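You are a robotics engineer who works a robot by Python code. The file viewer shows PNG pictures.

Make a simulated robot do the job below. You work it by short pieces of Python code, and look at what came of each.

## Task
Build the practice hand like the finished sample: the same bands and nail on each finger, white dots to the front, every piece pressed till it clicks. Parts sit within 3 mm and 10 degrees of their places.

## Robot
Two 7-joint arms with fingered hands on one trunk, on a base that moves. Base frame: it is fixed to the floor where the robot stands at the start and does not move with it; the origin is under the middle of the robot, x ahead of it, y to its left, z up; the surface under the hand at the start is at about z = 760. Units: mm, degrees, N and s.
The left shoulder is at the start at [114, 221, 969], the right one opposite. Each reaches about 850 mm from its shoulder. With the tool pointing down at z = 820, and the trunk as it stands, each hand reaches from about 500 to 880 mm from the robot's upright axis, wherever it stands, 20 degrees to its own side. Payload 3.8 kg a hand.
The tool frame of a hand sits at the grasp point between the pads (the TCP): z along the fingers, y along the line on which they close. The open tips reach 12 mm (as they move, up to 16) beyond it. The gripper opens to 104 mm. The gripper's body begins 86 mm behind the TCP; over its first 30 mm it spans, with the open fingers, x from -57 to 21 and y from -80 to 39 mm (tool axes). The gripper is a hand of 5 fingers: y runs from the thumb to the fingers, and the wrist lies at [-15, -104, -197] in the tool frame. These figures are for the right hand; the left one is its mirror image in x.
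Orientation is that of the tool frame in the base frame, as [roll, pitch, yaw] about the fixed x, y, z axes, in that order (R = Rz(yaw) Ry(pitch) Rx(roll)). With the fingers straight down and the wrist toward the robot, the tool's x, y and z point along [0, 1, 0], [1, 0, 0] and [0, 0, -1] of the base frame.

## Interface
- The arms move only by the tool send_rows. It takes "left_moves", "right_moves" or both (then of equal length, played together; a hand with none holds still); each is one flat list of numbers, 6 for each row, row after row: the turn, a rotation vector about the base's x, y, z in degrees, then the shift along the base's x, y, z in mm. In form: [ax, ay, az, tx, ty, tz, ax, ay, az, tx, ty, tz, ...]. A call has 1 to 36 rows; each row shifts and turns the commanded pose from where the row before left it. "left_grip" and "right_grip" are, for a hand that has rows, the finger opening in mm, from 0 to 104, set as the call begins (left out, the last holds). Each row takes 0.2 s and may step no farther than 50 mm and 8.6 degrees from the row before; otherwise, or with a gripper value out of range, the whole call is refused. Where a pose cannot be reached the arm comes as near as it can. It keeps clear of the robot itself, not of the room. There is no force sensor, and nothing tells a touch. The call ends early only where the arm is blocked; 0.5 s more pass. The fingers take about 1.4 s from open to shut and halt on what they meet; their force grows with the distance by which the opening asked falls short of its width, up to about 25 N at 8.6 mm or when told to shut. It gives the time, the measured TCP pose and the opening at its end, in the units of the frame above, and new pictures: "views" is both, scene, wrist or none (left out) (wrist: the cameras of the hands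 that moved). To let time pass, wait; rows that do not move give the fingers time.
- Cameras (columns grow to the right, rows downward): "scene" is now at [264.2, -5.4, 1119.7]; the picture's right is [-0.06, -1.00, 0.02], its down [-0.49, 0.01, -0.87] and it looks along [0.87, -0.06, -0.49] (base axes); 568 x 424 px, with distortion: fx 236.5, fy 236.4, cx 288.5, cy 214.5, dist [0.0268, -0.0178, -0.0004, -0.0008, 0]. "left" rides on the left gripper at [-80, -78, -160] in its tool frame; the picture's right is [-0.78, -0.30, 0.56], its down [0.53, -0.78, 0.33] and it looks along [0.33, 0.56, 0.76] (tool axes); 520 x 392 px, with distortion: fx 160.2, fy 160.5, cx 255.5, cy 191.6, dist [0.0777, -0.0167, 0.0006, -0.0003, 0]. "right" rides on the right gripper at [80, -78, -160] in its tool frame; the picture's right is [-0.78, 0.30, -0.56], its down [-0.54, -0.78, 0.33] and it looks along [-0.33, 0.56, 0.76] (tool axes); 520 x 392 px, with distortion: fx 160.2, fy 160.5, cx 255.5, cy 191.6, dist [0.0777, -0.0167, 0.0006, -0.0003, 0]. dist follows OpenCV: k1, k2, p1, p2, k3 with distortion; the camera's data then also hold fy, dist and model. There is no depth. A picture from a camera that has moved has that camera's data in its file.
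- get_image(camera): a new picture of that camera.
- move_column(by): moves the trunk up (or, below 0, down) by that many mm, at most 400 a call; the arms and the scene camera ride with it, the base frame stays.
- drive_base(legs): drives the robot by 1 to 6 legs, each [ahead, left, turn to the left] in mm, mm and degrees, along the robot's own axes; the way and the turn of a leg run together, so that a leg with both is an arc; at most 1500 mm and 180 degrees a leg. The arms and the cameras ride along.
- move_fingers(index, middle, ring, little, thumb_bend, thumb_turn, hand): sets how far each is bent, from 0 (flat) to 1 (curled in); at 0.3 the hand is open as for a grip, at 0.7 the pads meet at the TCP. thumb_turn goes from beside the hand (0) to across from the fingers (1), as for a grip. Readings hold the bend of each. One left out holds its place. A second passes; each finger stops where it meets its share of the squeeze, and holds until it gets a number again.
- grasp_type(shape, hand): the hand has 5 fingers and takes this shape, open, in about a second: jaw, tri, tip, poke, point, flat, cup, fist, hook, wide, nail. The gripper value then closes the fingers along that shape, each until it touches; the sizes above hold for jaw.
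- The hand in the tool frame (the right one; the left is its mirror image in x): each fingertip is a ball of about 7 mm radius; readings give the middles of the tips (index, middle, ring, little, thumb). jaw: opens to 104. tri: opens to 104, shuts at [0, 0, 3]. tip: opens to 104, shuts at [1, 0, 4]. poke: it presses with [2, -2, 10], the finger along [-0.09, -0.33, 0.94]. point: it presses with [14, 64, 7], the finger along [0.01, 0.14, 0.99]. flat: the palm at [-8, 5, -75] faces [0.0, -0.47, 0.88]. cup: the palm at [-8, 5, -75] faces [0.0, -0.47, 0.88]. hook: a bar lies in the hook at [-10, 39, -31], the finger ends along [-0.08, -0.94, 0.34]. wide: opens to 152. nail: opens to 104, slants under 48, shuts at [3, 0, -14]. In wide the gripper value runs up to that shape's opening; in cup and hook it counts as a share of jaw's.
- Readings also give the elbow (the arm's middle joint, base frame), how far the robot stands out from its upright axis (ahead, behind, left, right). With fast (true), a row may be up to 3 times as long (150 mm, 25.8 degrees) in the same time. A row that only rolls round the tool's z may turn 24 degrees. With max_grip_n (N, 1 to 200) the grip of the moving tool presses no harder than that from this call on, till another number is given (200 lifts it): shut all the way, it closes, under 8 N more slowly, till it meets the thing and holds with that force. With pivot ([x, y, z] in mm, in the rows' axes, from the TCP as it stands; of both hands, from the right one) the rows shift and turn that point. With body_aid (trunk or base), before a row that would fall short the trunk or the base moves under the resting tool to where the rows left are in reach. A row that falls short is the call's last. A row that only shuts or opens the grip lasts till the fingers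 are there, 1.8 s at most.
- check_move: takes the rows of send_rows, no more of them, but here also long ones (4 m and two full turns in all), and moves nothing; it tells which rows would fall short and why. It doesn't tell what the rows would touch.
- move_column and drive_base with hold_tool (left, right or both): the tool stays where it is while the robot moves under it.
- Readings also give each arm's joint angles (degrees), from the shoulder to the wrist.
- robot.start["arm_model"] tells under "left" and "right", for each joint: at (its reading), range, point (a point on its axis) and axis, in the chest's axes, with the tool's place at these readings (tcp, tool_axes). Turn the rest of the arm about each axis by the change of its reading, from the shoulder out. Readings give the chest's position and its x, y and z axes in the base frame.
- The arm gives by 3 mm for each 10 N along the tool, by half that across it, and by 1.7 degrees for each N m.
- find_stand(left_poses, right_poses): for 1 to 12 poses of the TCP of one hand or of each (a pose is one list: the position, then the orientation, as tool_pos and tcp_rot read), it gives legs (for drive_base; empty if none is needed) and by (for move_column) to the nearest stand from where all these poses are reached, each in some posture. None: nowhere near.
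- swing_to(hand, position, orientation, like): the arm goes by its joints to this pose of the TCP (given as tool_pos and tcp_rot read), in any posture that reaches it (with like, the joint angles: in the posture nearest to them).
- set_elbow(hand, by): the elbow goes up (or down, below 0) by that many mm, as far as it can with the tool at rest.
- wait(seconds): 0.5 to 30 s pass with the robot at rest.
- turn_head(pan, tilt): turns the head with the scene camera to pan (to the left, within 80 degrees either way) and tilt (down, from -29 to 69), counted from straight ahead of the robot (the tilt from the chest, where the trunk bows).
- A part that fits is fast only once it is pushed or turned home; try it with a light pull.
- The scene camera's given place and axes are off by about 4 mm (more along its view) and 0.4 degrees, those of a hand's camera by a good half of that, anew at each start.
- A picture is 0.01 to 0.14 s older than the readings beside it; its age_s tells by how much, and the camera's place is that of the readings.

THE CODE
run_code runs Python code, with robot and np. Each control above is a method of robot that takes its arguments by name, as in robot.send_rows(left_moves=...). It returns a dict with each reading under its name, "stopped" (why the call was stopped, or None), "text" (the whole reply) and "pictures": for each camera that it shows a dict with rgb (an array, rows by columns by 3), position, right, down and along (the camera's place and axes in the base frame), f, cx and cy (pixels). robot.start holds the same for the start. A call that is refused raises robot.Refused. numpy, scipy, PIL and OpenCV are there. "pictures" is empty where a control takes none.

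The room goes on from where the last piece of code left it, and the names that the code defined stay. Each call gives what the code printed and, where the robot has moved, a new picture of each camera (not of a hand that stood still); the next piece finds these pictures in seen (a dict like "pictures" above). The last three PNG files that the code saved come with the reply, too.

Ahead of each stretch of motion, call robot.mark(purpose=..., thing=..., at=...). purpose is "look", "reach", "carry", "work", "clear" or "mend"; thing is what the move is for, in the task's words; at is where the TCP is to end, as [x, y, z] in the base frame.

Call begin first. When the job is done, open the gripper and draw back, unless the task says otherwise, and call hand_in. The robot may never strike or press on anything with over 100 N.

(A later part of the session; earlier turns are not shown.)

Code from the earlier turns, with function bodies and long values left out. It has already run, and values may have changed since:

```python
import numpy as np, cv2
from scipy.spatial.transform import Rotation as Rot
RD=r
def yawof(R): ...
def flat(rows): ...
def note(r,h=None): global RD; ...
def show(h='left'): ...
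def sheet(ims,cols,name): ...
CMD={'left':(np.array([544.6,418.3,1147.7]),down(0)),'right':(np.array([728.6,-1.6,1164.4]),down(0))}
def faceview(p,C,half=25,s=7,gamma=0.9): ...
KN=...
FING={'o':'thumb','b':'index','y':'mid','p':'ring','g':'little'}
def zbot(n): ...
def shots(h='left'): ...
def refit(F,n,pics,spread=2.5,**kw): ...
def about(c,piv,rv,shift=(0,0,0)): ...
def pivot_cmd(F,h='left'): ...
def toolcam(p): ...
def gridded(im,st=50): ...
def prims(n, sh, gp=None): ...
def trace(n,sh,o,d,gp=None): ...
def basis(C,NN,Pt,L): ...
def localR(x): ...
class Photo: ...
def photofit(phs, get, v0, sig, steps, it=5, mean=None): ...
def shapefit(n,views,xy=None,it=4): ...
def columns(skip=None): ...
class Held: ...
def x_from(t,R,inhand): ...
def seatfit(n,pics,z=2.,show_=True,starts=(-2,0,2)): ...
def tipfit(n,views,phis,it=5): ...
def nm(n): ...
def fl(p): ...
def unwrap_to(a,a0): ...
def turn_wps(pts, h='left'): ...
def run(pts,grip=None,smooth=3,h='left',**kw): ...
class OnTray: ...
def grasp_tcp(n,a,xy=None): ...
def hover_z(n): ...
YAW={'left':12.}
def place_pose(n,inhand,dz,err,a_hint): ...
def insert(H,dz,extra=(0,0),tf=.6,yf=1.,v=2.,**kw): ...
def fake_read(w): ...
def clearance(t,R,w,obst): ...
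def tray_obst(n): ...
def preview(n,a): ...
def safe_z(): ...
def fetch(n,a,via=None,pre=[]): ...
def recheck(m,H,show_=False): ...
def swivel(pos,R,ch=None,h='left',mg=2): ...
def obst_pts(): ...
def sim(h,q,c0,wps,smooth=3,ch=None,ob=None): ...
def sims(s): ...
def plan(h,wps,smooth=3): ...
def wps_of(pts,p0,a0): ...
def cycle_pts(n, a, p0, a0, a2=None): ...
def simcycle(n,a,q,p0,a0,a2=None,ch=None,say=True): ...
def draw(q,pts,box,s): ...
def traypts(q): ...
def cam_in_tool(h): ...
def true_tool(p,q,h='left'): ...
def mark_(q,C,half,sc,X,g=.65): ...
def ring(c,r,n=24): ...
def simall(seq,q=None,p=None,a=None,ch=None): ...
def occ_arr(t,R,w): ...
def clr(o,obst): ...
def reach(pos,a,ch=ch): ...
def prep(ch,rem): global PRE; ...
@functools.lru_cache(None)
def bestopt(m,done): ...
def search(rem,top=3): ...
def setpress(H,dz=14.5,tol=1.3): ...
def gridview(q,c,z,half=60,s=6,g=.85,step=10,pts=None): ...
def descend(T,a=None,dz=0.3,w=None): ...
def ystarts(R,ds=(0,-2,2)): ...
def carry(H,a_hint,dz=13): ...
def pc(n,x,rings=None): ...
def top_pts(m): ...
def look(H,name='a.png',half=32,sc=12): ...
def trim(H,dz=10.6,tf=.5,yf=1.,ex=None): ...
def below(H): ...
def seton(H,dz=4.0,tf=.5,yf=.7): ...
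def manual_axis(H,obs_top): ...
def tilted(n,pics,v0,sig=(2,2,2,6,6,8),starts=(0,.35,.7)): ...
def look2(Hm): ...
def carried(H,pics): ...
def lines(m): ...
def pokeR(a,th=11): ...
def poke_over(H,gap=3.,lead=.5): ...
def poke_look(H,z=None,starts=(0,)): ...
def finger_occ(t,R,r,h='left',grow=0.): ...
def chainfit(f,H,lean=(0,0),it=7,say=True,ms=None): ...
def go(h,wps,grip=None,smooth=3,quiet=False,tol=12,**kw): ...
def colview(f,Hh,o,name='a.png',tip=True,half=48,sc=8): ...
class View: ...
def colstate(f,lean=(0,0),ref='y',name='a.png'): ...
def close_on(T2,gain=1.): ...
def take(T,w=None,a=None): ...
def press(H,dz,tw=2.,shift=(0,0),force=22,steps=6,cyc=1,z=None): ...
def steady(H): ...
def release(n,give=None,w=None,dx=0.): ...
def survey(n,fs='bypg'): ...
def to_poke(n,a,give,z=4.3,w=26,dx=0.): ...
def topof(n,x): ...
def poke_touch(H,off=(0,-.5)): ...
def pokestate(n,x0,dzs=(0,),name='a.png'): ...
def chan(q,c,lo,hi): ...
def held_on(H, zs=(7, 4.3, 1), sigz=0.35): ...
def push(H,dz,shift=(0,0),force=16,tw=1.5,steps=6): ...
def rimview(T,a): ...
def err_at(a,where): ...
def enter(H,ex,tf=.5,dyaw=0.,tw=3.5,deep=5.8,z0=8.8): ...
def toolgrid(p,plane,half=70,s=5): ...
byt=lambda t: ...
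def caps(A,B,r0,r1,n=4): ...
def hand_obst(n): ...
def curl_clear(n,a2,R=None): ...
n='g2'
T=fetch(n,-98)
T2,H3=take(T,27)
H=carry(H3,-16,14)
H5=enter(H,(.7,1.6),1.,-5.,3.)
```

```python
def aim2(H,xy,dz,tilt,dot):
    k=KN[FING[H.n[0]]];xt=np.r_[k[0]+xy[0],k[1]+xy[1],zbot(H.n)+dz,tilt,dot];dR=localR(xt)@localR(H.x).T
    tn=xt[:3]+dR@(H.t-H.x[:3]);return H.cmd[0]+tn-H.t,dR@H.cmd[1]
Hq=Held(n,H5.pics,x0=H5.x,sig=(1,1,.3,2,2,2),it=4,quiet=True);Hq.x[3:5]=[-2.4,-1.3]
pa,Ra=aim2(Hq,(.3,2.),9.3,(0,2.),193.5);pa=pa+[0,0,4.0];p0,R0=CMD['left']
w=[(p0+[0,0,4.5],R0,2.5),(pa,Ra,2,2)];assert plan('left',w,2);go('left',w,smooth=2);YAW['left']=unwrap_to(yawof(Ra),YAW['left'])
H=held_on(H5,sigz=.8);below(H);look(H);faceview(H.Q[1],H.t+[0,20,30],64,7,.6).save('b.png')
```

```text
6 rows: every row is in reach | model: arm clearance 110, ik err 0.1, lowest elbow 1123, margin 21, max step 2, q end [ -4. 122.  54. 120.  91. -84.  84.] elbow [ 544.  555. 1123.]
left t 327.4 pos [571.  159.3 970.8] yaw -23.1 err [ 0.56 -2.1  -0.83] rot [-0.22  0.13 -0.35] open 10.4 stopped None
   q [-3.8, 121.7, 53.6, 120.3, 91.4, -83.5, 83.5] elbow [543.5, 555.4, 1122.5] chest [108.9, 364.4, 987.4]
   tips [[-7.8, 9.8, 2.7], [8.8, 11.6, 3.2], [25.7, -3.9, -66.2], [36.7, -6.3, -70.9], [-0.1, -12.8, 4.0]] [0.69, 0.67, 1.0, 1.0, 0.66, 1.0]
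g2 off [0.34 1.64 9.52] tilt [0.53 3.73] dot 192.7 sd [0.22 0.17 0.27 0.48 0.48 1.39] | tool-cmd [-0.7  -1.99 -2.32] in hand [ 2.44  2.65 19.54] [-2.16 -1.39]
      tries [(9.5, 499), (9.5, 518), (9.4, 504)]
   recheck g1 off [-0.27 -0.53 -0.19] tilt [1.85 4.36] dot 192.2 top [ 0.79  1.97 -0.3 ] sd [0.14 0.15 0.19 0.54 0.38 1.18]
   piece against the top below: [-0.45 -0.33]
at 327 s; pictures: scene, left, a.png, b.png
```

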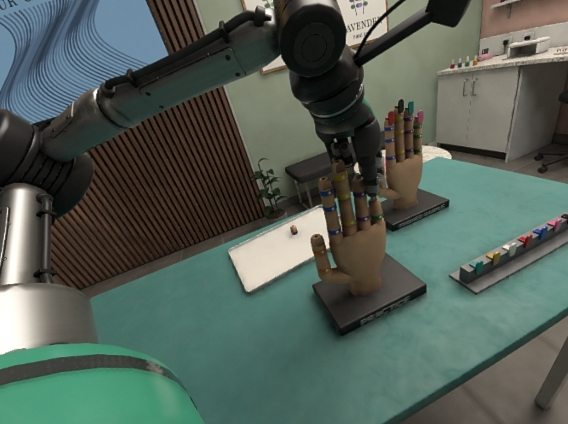

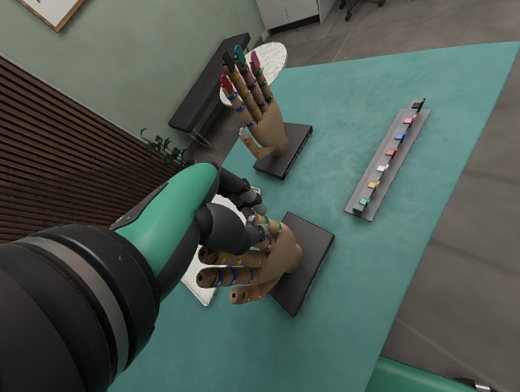

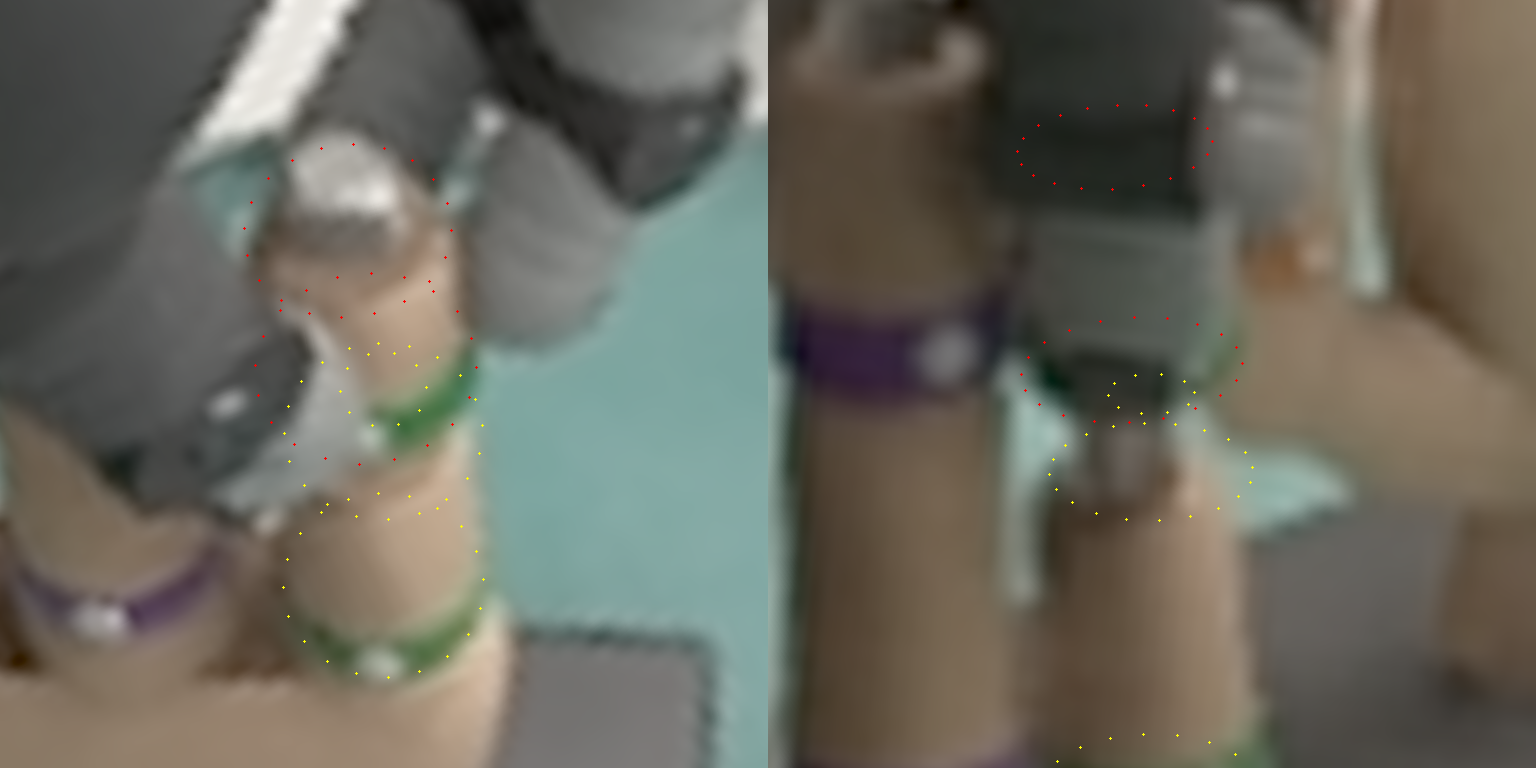

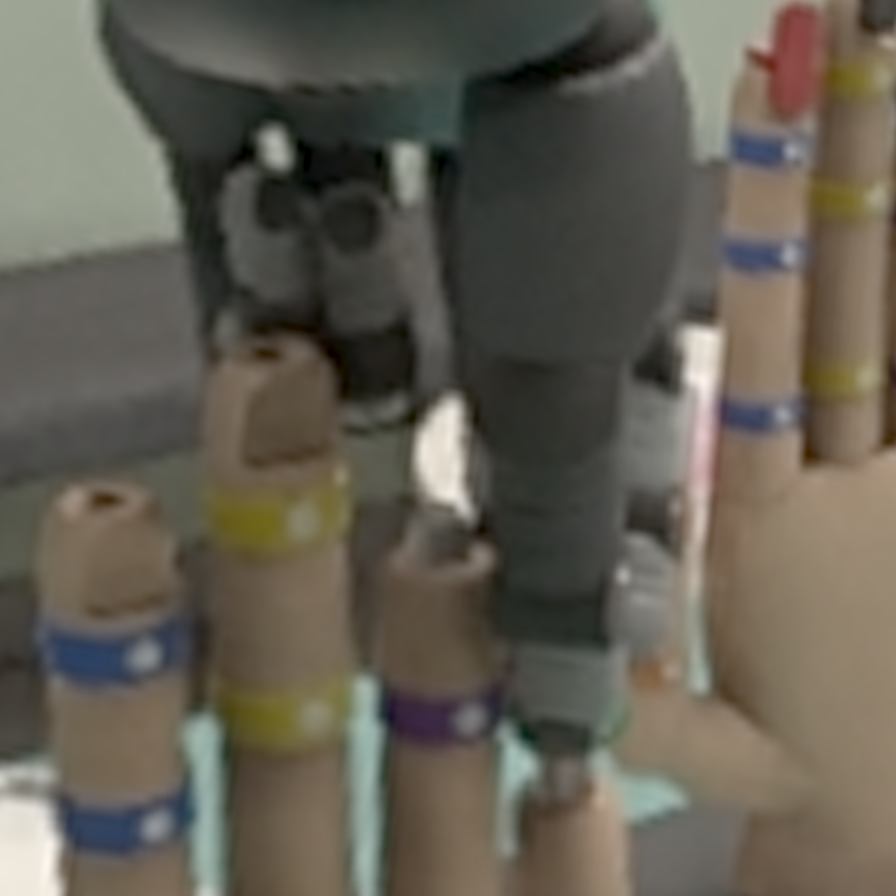

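```python
import inspect, os, time
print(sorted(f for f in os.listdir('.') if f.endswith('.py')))
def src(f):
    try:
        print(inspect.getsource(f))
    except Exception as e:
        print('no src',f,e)
import re
allsrc=''
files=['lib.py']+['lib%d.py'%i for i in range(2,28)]
defs={}
for fn in files:
    if os.path.exists(fn):
        s=open(fn).read()
        parts=re.split(r'(?m)^(?=def |class )',s)
        for p in parts:
            m=re.match(r'(def|class) (\w+)',p)
            if m: defs[m.group(2)]=(fn,p)
print({k:v[0] for k,v in defs.items()})
for k in ['enter','push','release','go','run','plan','steady','aim2','trim']:
    if k in defs: print('#',defs[k][0]); print(defs[k][1])
```

```text
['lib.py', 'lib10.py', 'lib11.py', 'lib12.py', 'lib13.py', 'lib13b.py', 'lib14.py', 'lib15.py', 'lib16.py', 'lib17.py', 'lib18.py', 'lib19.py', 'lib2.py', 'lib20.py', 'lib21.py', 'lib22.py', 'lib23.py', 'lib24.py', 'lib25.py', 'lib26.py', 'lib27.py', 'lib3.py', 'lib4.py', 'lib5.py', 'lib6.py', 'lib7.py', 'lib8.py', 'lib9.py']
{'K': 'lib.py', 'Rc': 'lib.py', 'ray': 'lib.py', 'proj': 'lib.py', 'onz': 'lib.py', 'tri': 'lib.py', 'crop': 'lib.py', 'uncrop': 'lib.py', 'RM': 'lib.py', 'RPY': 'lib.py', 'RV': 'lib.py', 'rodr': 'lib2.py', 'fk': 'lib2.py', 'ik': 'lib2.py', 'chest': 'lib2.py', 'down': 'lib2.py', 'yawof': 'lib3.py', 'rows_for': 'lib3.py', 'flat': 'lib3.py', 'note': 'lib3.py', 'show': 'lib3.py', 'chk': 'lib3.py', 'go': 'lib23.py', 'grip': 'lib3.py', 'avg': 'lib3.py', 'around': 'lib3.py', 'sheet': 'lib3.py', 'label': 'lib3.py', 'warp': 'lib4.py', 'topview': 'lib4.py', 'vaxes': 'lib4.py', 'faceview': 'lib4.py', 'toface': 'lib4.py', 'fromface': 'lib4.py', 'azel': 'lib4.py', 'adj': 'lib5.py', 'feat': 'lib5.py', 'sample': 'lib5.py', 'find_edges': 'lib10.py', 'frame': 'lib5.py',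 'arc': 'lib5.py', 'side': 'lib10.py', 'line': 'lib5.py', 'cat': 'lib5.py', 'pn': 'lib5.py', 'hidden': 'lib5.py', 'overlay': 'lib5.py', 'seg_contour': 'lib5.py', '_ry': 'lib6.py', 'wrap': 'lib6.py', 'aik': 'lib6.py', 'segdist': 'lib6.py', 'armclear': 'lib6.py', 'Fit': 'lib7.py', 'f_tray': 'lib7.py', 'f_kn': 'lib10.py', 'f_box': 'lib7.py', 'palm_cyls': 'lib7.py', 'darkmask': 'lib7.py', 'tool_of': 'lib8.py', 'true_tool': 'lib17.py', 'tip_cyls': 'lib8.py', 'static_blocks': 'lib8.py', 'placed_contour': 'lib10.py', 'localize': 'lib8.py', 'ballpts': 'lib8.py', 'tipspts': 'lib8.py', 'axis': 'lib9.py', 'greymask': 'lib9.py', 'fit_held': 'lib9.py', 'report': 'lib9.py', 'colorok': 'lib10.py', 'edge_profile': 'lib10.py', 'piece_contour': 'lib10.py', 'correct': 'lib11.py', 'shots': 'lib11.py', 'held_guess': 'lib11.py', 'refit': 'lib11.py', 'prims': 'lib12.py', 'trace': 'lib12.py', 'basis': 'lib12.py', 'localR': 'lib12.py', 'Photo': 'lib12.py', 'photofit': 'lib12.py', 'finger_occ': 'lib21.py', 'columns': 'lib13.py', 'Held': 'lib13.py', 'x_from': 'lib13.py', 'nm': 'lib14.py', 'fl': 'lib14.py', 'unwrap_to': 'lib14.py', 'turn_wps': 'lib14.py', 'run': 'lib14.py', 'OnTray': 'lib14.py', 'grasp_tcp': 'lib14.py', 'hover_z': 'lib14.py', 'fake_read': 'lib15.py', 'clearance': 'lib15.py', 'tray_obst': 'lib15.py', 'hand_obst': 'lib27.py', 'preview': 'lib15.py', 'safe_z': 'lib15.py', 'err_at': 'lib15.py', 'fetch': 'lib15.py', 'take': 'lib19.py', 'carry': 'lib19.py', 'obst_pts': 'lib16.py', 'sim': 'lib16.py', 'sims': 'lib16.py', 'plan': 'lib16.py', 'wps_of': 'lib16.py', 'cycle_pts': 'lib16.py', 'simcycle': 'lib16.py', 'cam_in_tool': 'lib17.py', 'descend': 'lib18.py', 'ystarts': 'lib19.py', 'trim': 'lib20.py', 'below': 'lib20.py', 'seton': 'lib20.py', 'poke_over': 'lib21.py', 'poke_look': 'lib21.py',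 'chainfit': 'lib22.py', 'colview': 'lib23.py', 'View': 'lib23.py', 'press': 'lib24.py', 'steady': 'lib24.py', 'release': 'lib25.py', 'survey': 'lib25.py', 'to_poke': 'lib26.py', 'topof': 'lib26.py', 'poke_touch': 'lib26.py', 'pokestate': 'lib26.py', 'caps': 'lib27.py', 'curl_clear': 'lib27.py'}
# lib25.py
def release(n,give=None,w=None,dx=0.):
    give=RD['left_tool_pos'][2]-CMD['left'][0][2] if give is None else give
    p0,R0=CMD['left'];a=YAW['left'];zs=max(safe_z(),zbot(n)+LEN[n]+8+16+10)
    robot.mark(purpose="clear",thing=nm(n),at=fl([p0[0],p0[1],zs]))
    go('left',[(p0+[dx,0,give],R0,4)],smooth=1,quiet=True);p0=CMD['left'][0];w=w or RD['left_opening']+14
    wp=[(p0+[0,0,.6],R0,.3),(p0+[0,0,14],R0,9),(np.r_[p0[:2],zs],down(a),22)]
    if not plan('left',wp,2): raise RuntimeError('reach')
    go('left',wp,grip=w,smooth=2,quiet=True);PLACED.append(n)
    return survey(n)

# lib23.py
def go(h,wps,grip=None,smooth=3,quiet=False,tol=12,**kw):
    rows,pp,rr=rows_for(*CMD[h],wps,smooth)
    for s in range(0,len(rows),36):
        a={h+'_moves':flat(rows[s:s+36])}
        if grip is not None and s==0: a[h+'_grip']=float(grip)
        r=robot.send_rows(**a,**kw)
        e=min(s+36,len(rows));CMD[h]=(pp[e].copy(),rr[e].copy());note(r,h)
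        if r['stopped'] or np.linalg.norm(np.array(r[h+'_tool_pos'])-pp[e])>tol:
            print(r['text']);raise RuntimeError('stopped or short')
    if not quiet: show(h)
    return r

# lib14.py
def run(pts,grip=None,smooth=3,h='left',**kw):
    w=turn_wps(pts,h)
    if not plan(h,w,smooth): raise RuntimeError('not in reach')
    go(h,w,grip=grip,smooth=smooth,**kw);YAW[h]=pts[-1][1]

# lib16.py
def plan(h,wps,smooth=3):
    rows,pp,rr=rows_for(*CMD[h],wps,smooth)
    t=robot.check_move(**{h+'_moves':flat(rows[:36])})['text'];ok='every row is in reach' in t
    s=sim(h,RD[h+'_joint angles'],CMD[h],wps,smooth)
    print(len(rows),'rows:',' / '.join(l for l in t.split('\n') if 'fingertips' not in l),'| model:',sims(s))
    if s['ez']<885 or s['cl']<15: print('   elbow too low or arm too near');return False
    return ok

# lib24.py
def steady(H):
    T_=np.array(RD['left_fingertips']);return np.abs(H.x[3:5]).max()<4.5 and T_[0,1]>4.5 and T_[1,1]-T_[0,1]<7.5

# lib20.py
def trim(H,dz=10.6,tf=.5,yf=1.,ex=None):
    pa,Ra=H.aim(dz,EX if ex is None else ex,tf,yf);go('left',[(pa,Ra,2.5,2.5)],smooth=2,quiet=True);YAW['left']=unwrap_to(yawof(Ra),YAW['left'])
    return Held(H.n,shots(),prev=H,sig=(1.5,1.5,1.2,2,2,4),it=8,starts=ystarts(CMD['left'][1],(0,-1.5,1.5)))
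at 327 s; pictures: none, as the robot has not moved
```

```python
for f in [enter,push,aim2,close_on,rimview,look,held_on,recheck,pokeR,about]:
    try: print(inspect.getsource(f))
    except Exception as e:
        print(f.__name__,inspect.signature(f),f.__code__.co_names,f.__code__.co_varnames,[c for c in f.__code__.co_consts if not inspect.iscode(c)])
print(RD['left_tool_pos'],RD['left_tcp_rot'],CMD['left'],YAW)
print(RD.keys())
```

```text
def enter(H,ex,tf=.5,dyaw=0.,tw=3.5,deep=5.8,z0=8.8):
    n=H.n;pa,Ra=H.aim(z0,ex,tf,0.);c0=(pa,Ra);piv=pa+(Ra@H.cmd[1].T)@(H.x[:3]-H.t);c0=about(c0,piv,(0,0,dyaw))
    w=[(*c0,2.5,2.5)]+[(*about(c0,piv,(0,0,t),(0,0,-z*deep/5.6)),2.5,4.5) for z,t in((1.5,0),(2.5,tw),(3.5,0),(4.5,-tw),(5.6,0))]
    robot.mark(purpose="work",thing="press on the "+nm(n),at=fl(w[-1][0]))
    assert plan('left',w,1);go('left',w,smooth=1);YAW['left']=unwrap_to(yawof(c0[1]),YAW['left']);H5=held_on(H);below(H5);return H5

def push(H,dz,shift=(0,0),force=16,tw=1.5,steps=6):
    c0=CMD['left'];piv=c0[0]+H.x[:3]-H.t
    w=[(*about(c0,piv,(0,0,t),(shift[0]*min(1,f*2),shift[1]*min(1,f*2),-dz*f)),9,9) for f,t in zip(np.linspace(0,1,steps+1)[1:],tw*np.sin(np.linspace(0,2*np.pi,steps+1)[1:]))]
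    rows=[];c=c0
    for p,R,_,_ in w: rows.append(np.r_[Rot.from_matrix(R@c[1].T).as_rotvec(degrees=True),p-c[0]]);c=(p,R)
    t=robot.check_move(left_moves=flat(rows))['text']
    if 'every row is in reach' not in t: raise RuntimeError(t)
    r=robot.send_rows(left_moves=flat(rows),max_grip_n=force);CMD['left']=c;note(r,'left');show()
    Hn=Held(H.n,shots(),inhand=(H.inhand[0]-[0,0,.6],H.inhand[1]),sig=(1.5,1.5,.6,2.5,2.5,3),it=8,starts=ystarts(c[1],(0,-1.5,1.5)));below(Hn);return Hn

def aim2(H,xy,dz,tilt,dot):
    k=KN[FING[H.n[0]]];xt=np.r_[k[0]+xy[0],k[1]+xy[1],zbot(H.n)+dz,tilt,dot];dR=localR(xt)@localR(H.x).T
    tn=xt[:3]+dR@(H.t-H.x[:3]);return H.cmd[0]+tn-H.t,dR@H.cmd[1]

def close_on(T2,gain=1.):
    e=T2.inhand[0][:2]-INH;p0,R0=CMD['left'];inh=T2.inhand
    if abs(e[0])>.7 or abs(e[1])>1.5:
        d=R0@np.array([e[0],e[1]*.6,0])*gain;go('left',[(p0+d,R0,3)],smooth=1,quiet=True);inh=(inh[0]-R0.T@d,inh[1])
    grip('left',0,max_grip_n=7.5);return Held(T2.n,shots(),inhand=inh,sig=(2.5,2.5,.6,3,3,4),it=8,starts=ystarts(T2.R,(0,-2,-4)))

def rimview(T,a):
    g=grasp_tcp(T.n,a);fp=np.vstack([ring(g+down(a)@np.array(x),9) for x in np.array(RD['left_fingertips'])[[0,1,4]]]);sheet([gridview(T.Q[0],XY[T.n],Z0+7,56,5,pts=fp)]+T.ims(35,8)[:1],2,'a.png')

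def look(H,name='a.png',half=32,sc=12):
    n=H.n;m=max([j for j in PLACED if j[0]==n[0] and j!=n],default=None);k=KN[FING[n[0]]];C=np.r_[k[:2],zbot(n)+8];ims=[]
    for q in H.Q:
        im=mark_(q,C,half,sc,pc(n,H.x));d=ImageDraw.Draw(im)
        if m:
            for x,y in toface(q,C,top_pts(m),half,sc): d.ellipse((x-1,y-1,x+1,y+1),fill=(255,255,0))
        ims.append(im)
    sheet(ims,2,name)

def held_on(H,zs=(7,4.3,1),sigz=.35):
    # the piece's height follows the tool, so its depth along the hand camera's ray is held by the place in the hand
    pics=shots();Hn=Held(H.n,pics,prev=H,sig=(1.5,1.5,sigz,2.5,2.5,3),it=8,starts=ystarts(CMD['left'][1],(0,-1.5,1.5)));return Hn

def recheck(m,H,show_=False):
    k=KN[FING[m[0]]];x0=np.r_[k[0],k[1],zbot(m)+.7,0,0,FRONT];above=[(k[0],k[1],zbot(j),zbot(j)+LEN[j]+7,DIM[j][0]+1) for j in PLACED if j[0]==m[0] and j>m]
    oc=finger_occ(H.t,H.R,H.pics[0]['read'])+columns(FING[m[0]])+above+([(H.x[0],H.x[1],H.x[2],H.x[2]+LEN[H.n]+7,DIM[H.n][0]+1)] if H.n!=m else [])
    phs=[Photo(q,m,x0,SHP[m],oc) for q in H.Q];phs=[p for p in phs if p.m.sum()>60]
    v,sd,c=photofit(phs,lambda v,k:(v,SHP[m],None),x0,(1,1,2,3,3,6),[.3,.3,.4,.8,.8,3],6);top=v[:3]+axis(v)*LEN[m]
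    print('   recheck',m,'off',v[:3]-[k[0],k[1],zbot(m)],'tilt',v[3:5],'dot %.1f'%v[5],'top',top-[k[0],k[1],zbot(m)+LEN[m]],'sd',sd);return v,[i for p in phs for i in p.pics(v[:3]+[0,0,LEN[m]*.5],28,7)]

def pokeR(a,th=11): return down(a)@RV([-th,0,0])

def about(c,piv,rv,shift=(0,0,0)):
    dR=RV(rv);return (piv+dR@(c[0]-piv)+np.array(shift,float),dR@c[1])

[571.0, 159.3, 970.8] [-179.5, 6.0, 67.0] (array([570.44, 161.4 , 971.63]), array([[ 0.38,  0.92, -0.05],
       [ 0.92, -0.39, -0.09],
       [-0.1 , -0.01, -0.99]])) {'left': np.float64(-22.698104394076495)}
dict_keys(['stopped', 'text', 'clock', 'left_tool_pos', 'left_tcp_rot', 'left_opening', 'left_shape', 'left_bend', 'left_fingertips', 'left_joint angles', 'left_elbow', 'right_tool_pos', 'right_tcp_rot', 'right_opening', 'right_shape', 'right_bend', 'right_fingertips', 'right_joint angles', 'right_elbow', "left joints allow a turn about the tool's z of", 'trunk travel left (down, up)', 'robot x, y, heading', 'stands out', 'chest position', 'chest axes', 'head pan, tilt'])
at 327 s; pictures: none, as the robot has not moved
```

```python
H.say()
H5=enter(H,(0.7,1.9),0.,0.,tw=2.5)
look(H5)
```

```text
g2 off [0.34 1.64 9.52] tilt [0.53 3.73] dot 192.7 sd [0.22 0.17 0.27 0.48 0.48 1.39] | tool-cmd [-0.7  -1.99 -2.32] in hand [ 2.44  2.65 19.54] [-2.16 -1.39]
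4 rows: every row is in reach | model: arm clearance 106, ik err 0.1, lowest elbow 1119, margin 23, max step 4, q end [ -4. 121.  53. 121.  91. -83.  84.] elbow [ 545.  556. 1120.]
left t 328.6 pos [571.4 160.2 967.3] yaw -23.0 err [ 0.6  -1.45  2.19] rot [ 0.21 -0.16 -0.34] open 11.0 stopped None
   q [-4.0, 121.7, 53.1, 120.7, 90.9, -83.2, 83.7] elbow [543.5, 555.4, 1122.5] chest [108.2, 365.4, 988.8]
   tips [[-7.8, 9.8, 2.7], [8.8, 11.6, 3.2], [25.7, -3.9, -66.2], [36.7, -6.3, -70.9], [-0.1, -12.8, 4.0]] [0.69, 0.67, 1.0, 1.0, 0.66, 1.0]
g2 off [1.34 1.93 4.99] tilt [0.49 5.3 ] dot 193.2 sd [0.18 0.17 0.25 0.42 0.44 1.21] | tool-cmd [-0.55 -1.68 -0.28] in hand [ 2.32  3.18 19.6 ] [-0.54 -1.94]
      tries [(4.9, 517), (4.9, 520), (5.0, 515)]
   recheck g1 off [-0.21 -0.12 -0.24] tilt [1.93 2.8 ] dot 193.2 top [ 0.9   1.49 -0.29] sd [0.13 0.13 0.22 0.51 0.45 1.07]
   piece against the top below: [0.45 0.44]
at 329 s; pictures: scene, left, a.png
```

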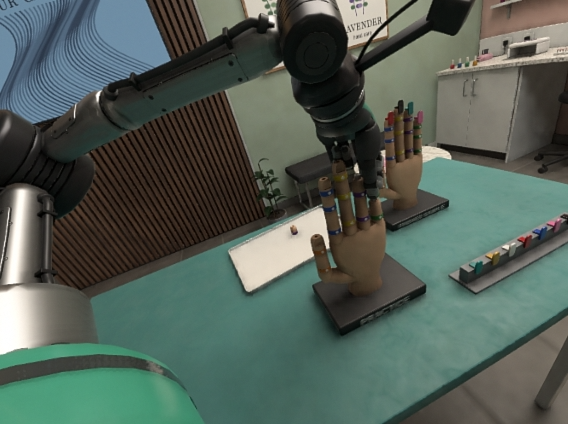

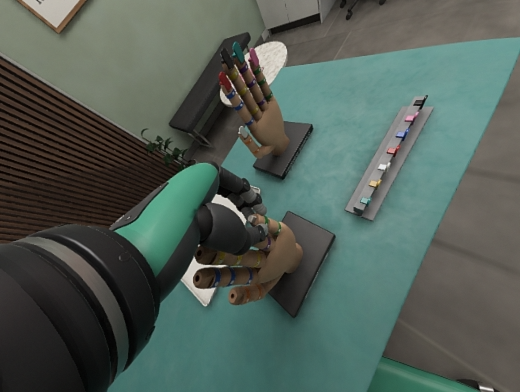

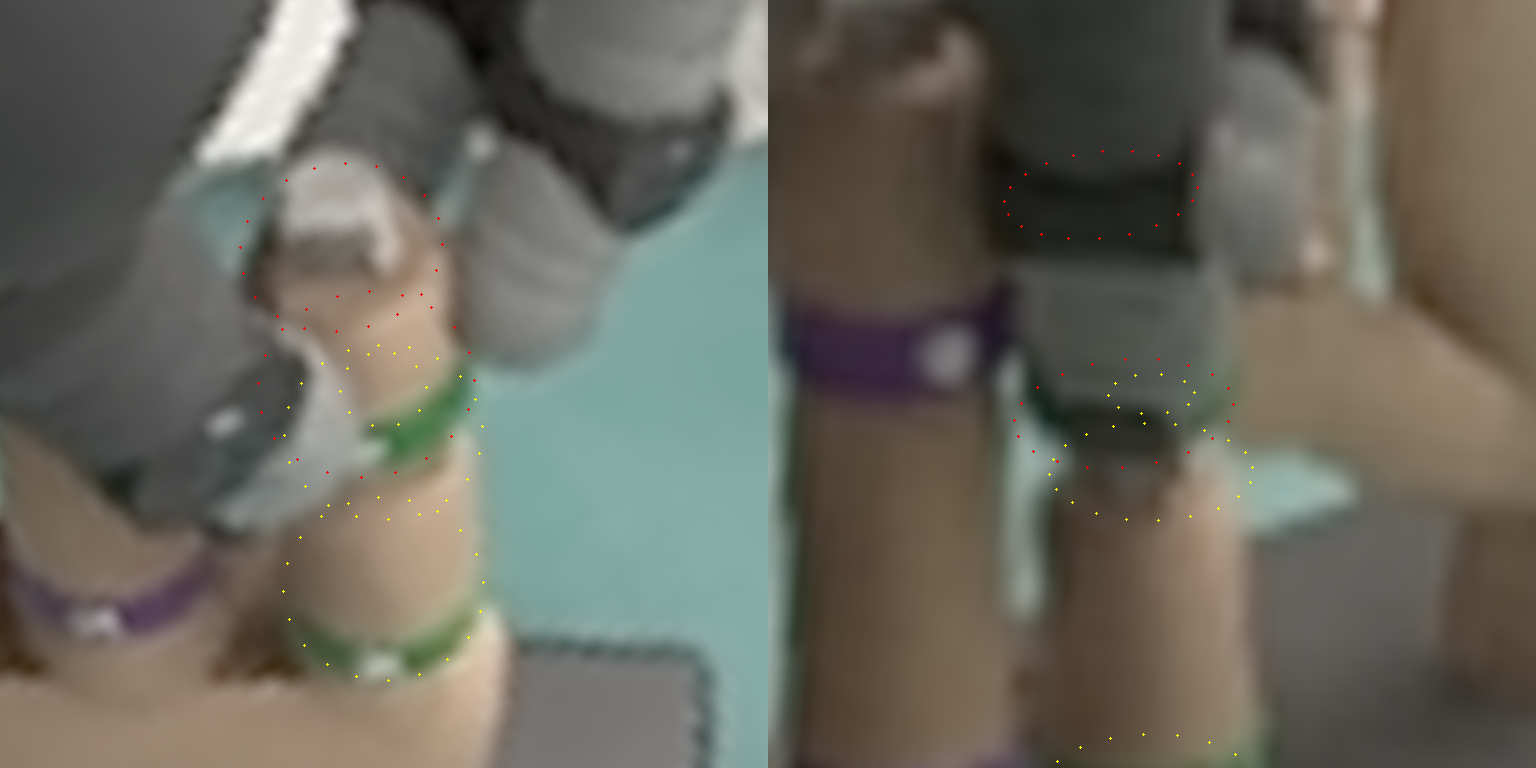

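```python
def push2(H,dz,rot=(0,0,0),shift=(0,0),force=16,tw=1.5,steps=6,piv0=None):
    c0=CMD['left'];piv=c0[0]+H.x[:3]-H.t;k=np.array(KN[FING[H.n[0]]][:3]);kp=(k if piv0 is None else piv0)+c0[0]-H.t
    w=[]
    for f,t in zip(np.linspace(0,1,steps+1)[1:],tw*np.sin(np.linspace(0,2*np.pi,steps+1)[1:])):
        g=min(1,f*1.6);c=about(c0,piv,(0,0,t));w.append(about(c,kp,np.array(rot,float)*g,(shift[0]*g,shift[1]*g,-dz*f)))
    rows=[];c=c0
    for p,R in w: rows.append(np.r_[Rot.from_matrix(R@c[1].T).as_rotvec(degrees=True),p-c[0]]);c=(p,R)
    t=robot.check_move(left_moves=flat(rows))['text']
    if 'every row is in reach' not in t: raise RuntimeError(t)
    r=robot.send_rows(left_moves=flat(rows),max_grip_n=force);CMD['left']=c;note(r,'left');show();YAW['left']=unwrap_to(yawof(c[1]),YAW['left'])
    Hn=Held(H.n,shots(),inhand=(H.inhand[0]-[0,0,.6],H.inhand[1]),sig=(1.5,1.5,.6,2.5,2.5,3),it=8,starts=ystarts(c[1],(0,-1.5,1.5)));below(Hn);return Hn
H6=push2(H5,5.,rot=(3.,-1.,0),shift=(0,0),force=17);print(steady(H6));look(H6)
```

```text
left t 330.1 pos [570.2 155.9 963.3] yaw -22.9 err [ 0.41 -2.73  3.16] rot [-0.26 -0.1  -0.26] open 10.9 stopped None
   q [-4.8, 124.7, 52.9, 119.3, 91.5, -83.9, 83.4] elbow [543.0, 543.6, 1133.7] chest [108.1, 365.8, 988.8]
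   tips [[-8.6, 10.1, 3.4], [9.9, 12.0, 2.3], [25.7, -3.9, -66.2], [36.7, -6.3, -70.9], [0.2, -11.4, 2.0]] [0.69, 0.67, 1.0, 1.0, 0.66, 1.0]
g2 off [ 0.65 -0.7   3.82] tilt [0.46 1.11] dot 192.8 sd [0.23 0.17 0.23 0.56 0.45 1.47] | tool-cmd [-0.75 -2.09  2.65] in hand [ 2.25  3.36 18.77] [-1.63 -0.42]
      tries [(3.7, 538), (3.9, 544), (3.8, 535)]
   recheck g1 off [-0.23 -0.03 -0.01] tilt [ 0.17 -0.17] dot 192.2 top [-0.13 -0.13 -0.01] sd [0.16 0.15 0.21 0.6  0.49 1.13]
   piece against the top below: [ 0.77 -0.57]
True
at 330 s; pictures: scene, left, a.png
```

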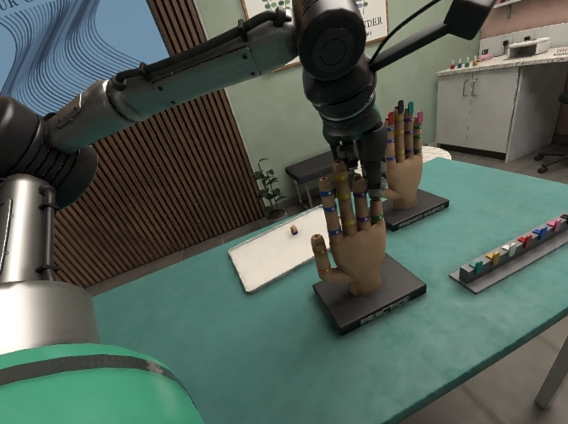

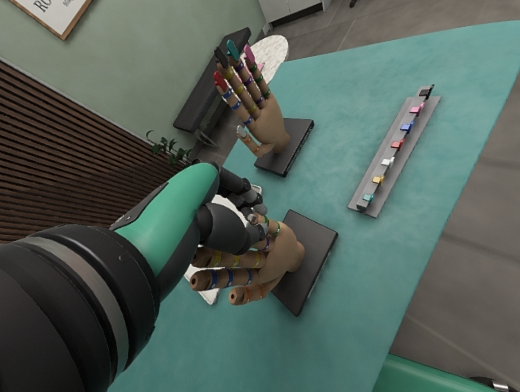

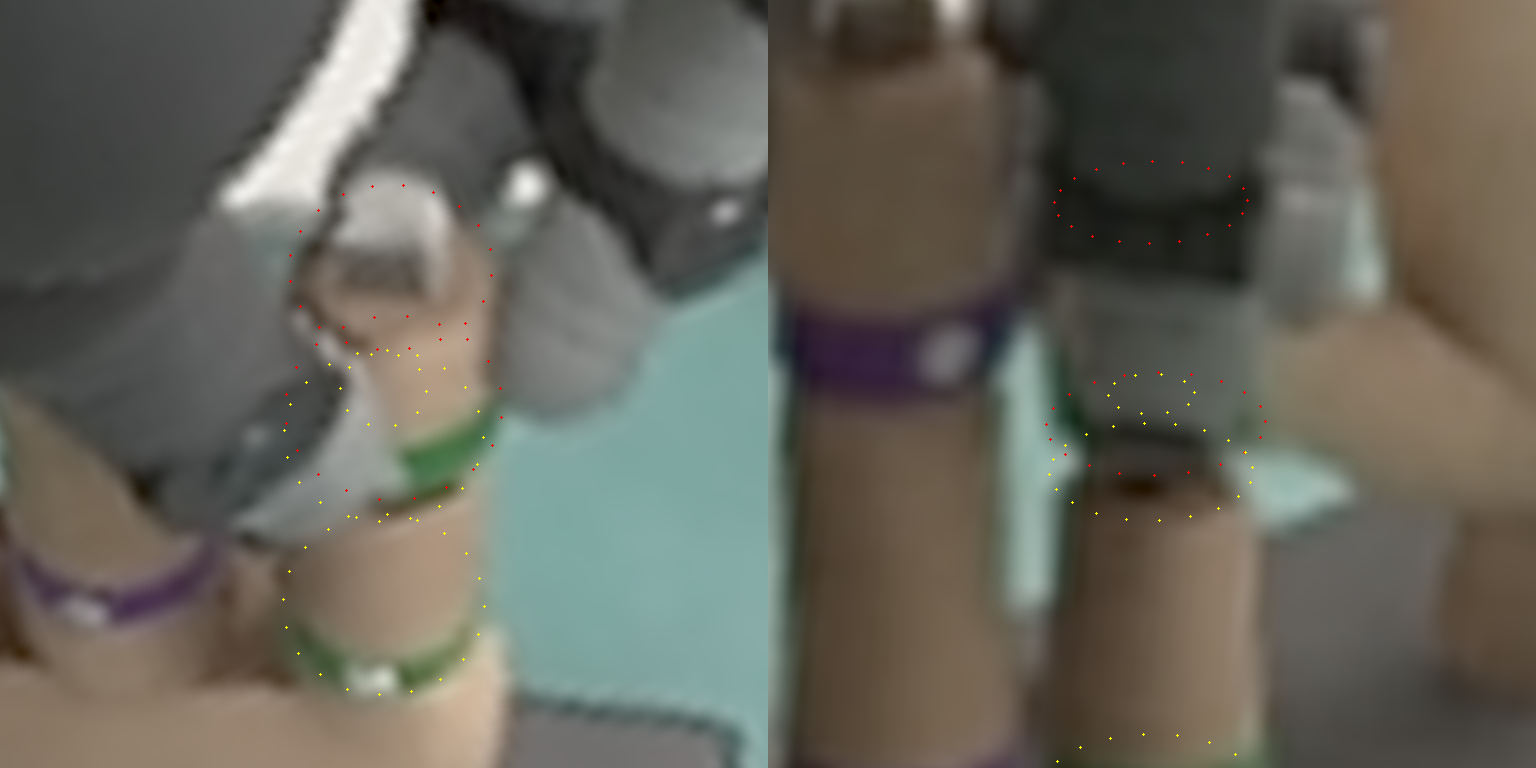

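```python
H7=push2(H6,5.5,rot=(.3,0,0),shift=(0.1,.5),force=20);print(steady(H7));look(H7)
```

```text
left t 331.5 pos [569.4 157.5 959.4] yaw -23.0 err [-0.49 -1.34  4.76] rot [-0.38 -0.18 -0.36] open 10.4 stopped None
   q [-5.9, 124.1, 53.8, 119.9, 90.7, -84.5, 83.7] elbow [543.6, 540.6, 1126.9] chest [108.3, 365.6, 988.3]
   tips [[-8.6, 7.8, 2.6], [11.5, 12.0, 2.8], [25.7, -3.9, -66.2], [36.7, -6.3, -70.9], [0.3, -11.3, 1.5]] [0.7, 0.67, 1.0, 1.0, 0.66, 1.0]
g2 off [ 0.79  0.41 -0.6 ] tilt [1.26 0.36] dot 194.8 sd [0.31 0.22 0.34 0.61 0.56 1.67] | tool-cmd [-1.09 -1.64  3.15] in hand [ 2.7   3.57 18.18] [-1.77  0.5 ]
      tries [(-0.6, 476), (-1.0, 488), (-0.9, 480)]
   recheck g1 off [ 0.01  0.   -0.18] tilt [-0.43  1.12] dot 192.6 top [-0.24  0.65 -0.19] sd [0.14 0.14 0.21 0.75 0.54 1.12]
   piece against the top below: [ 1.03 -0.24]
True
at 331 s; pictures: scene, left, a.png
```

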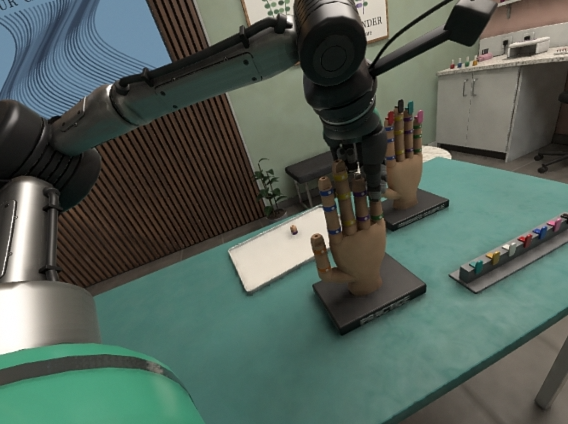

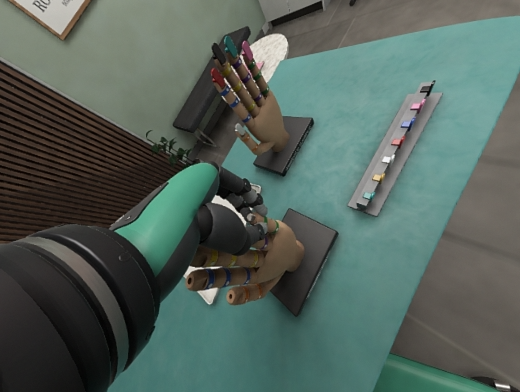

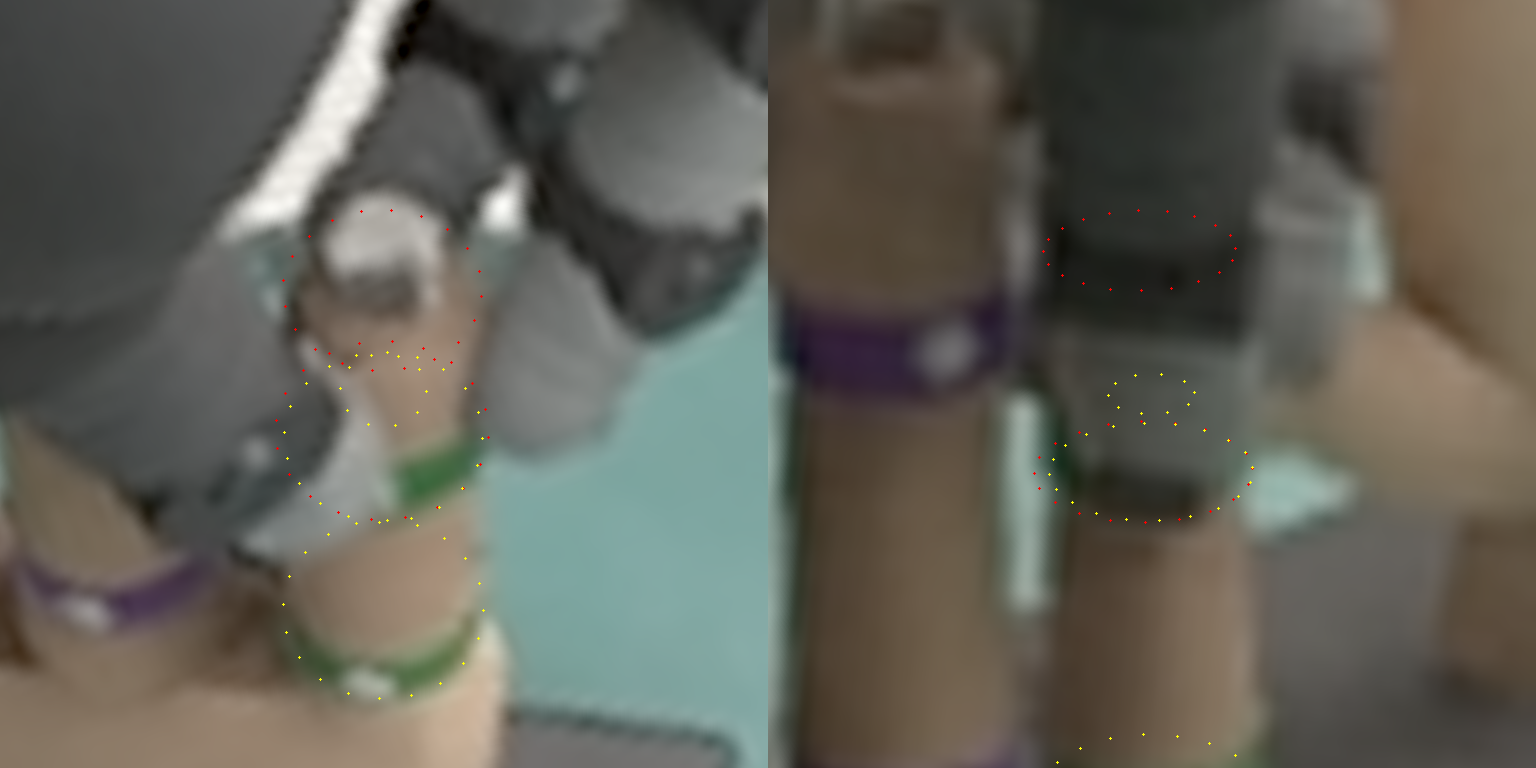

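```python
V=release('g2',give=5.5,w=24)
```

```text
9 rows: every row is in reach | model: arm clearance 104, ik err 0.2, lowest elbow 1129, margin 15, max step 3, q end [ -1. 132.  59. 106.  99. -93.  73.] elbow [ 521.  527. 1164.]
   tool-cmd [ 0.62 -1.39 -2.61]
    b1 foot [-0.11 -0.36 -0.55] tilt [-0.27  0.82] dot 188.6 top [-0.3   0.21 -0.55] cost 0.92
    b2 foot [ 0.02  0.04 -0.28] tilt [-0.31  0.03] dot 196.9 top [-0.12  0.05 -0.28] cost 0.78
    b3 foot [ 0.61 -0.41 -0.1 ] tilt [-2.04  2.32] dot 191.1 top [-0.25  0.58 -0.13] cost 0.42
    y1 foot [-0.82  0.15  0.1 ] tilt [0.55 0.19] dot 197.2 top [-0.39  0.29  0.09] cost 0.78
    y2 foot [-0.59  0.31  0.09] tilt [ 1.  -0.2] dot 190.2 top [-0.09  0.21  0.09] cost 0.51
    y3 foot [ 1.11 -0.24 -0.42] tilt [-1.9   2.66] dot 184.5 top [ 0.24  0.97 -0.47] cost 0.33
    p1 foot [-0.18 -0.2  -0.33] tilt [ 1.09 -0.03] dot 188.1 top [ 0.62 -0.22 -0.34] cost 0.60
    p2 foot [ 0.24 -0.69 -0.58] tilt [0.15 0.04] dot 187.5 top [ 0.31 -0.67 -0.58] cost 0.95
    g1 foot [-0.58 -0.01 -0.56] tilt [1.44 0.68] dot 194.3 top [ 0.25  0.38 -0.58] cost 0.78
    g2 foot [ 0.25  0.12 -0.76] tilt [2.69 0.47] dot 195.8 top [ 1.24  0.29 -0.79] cost 0.93
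at 335 s; pictures: scene, left, a.png
```

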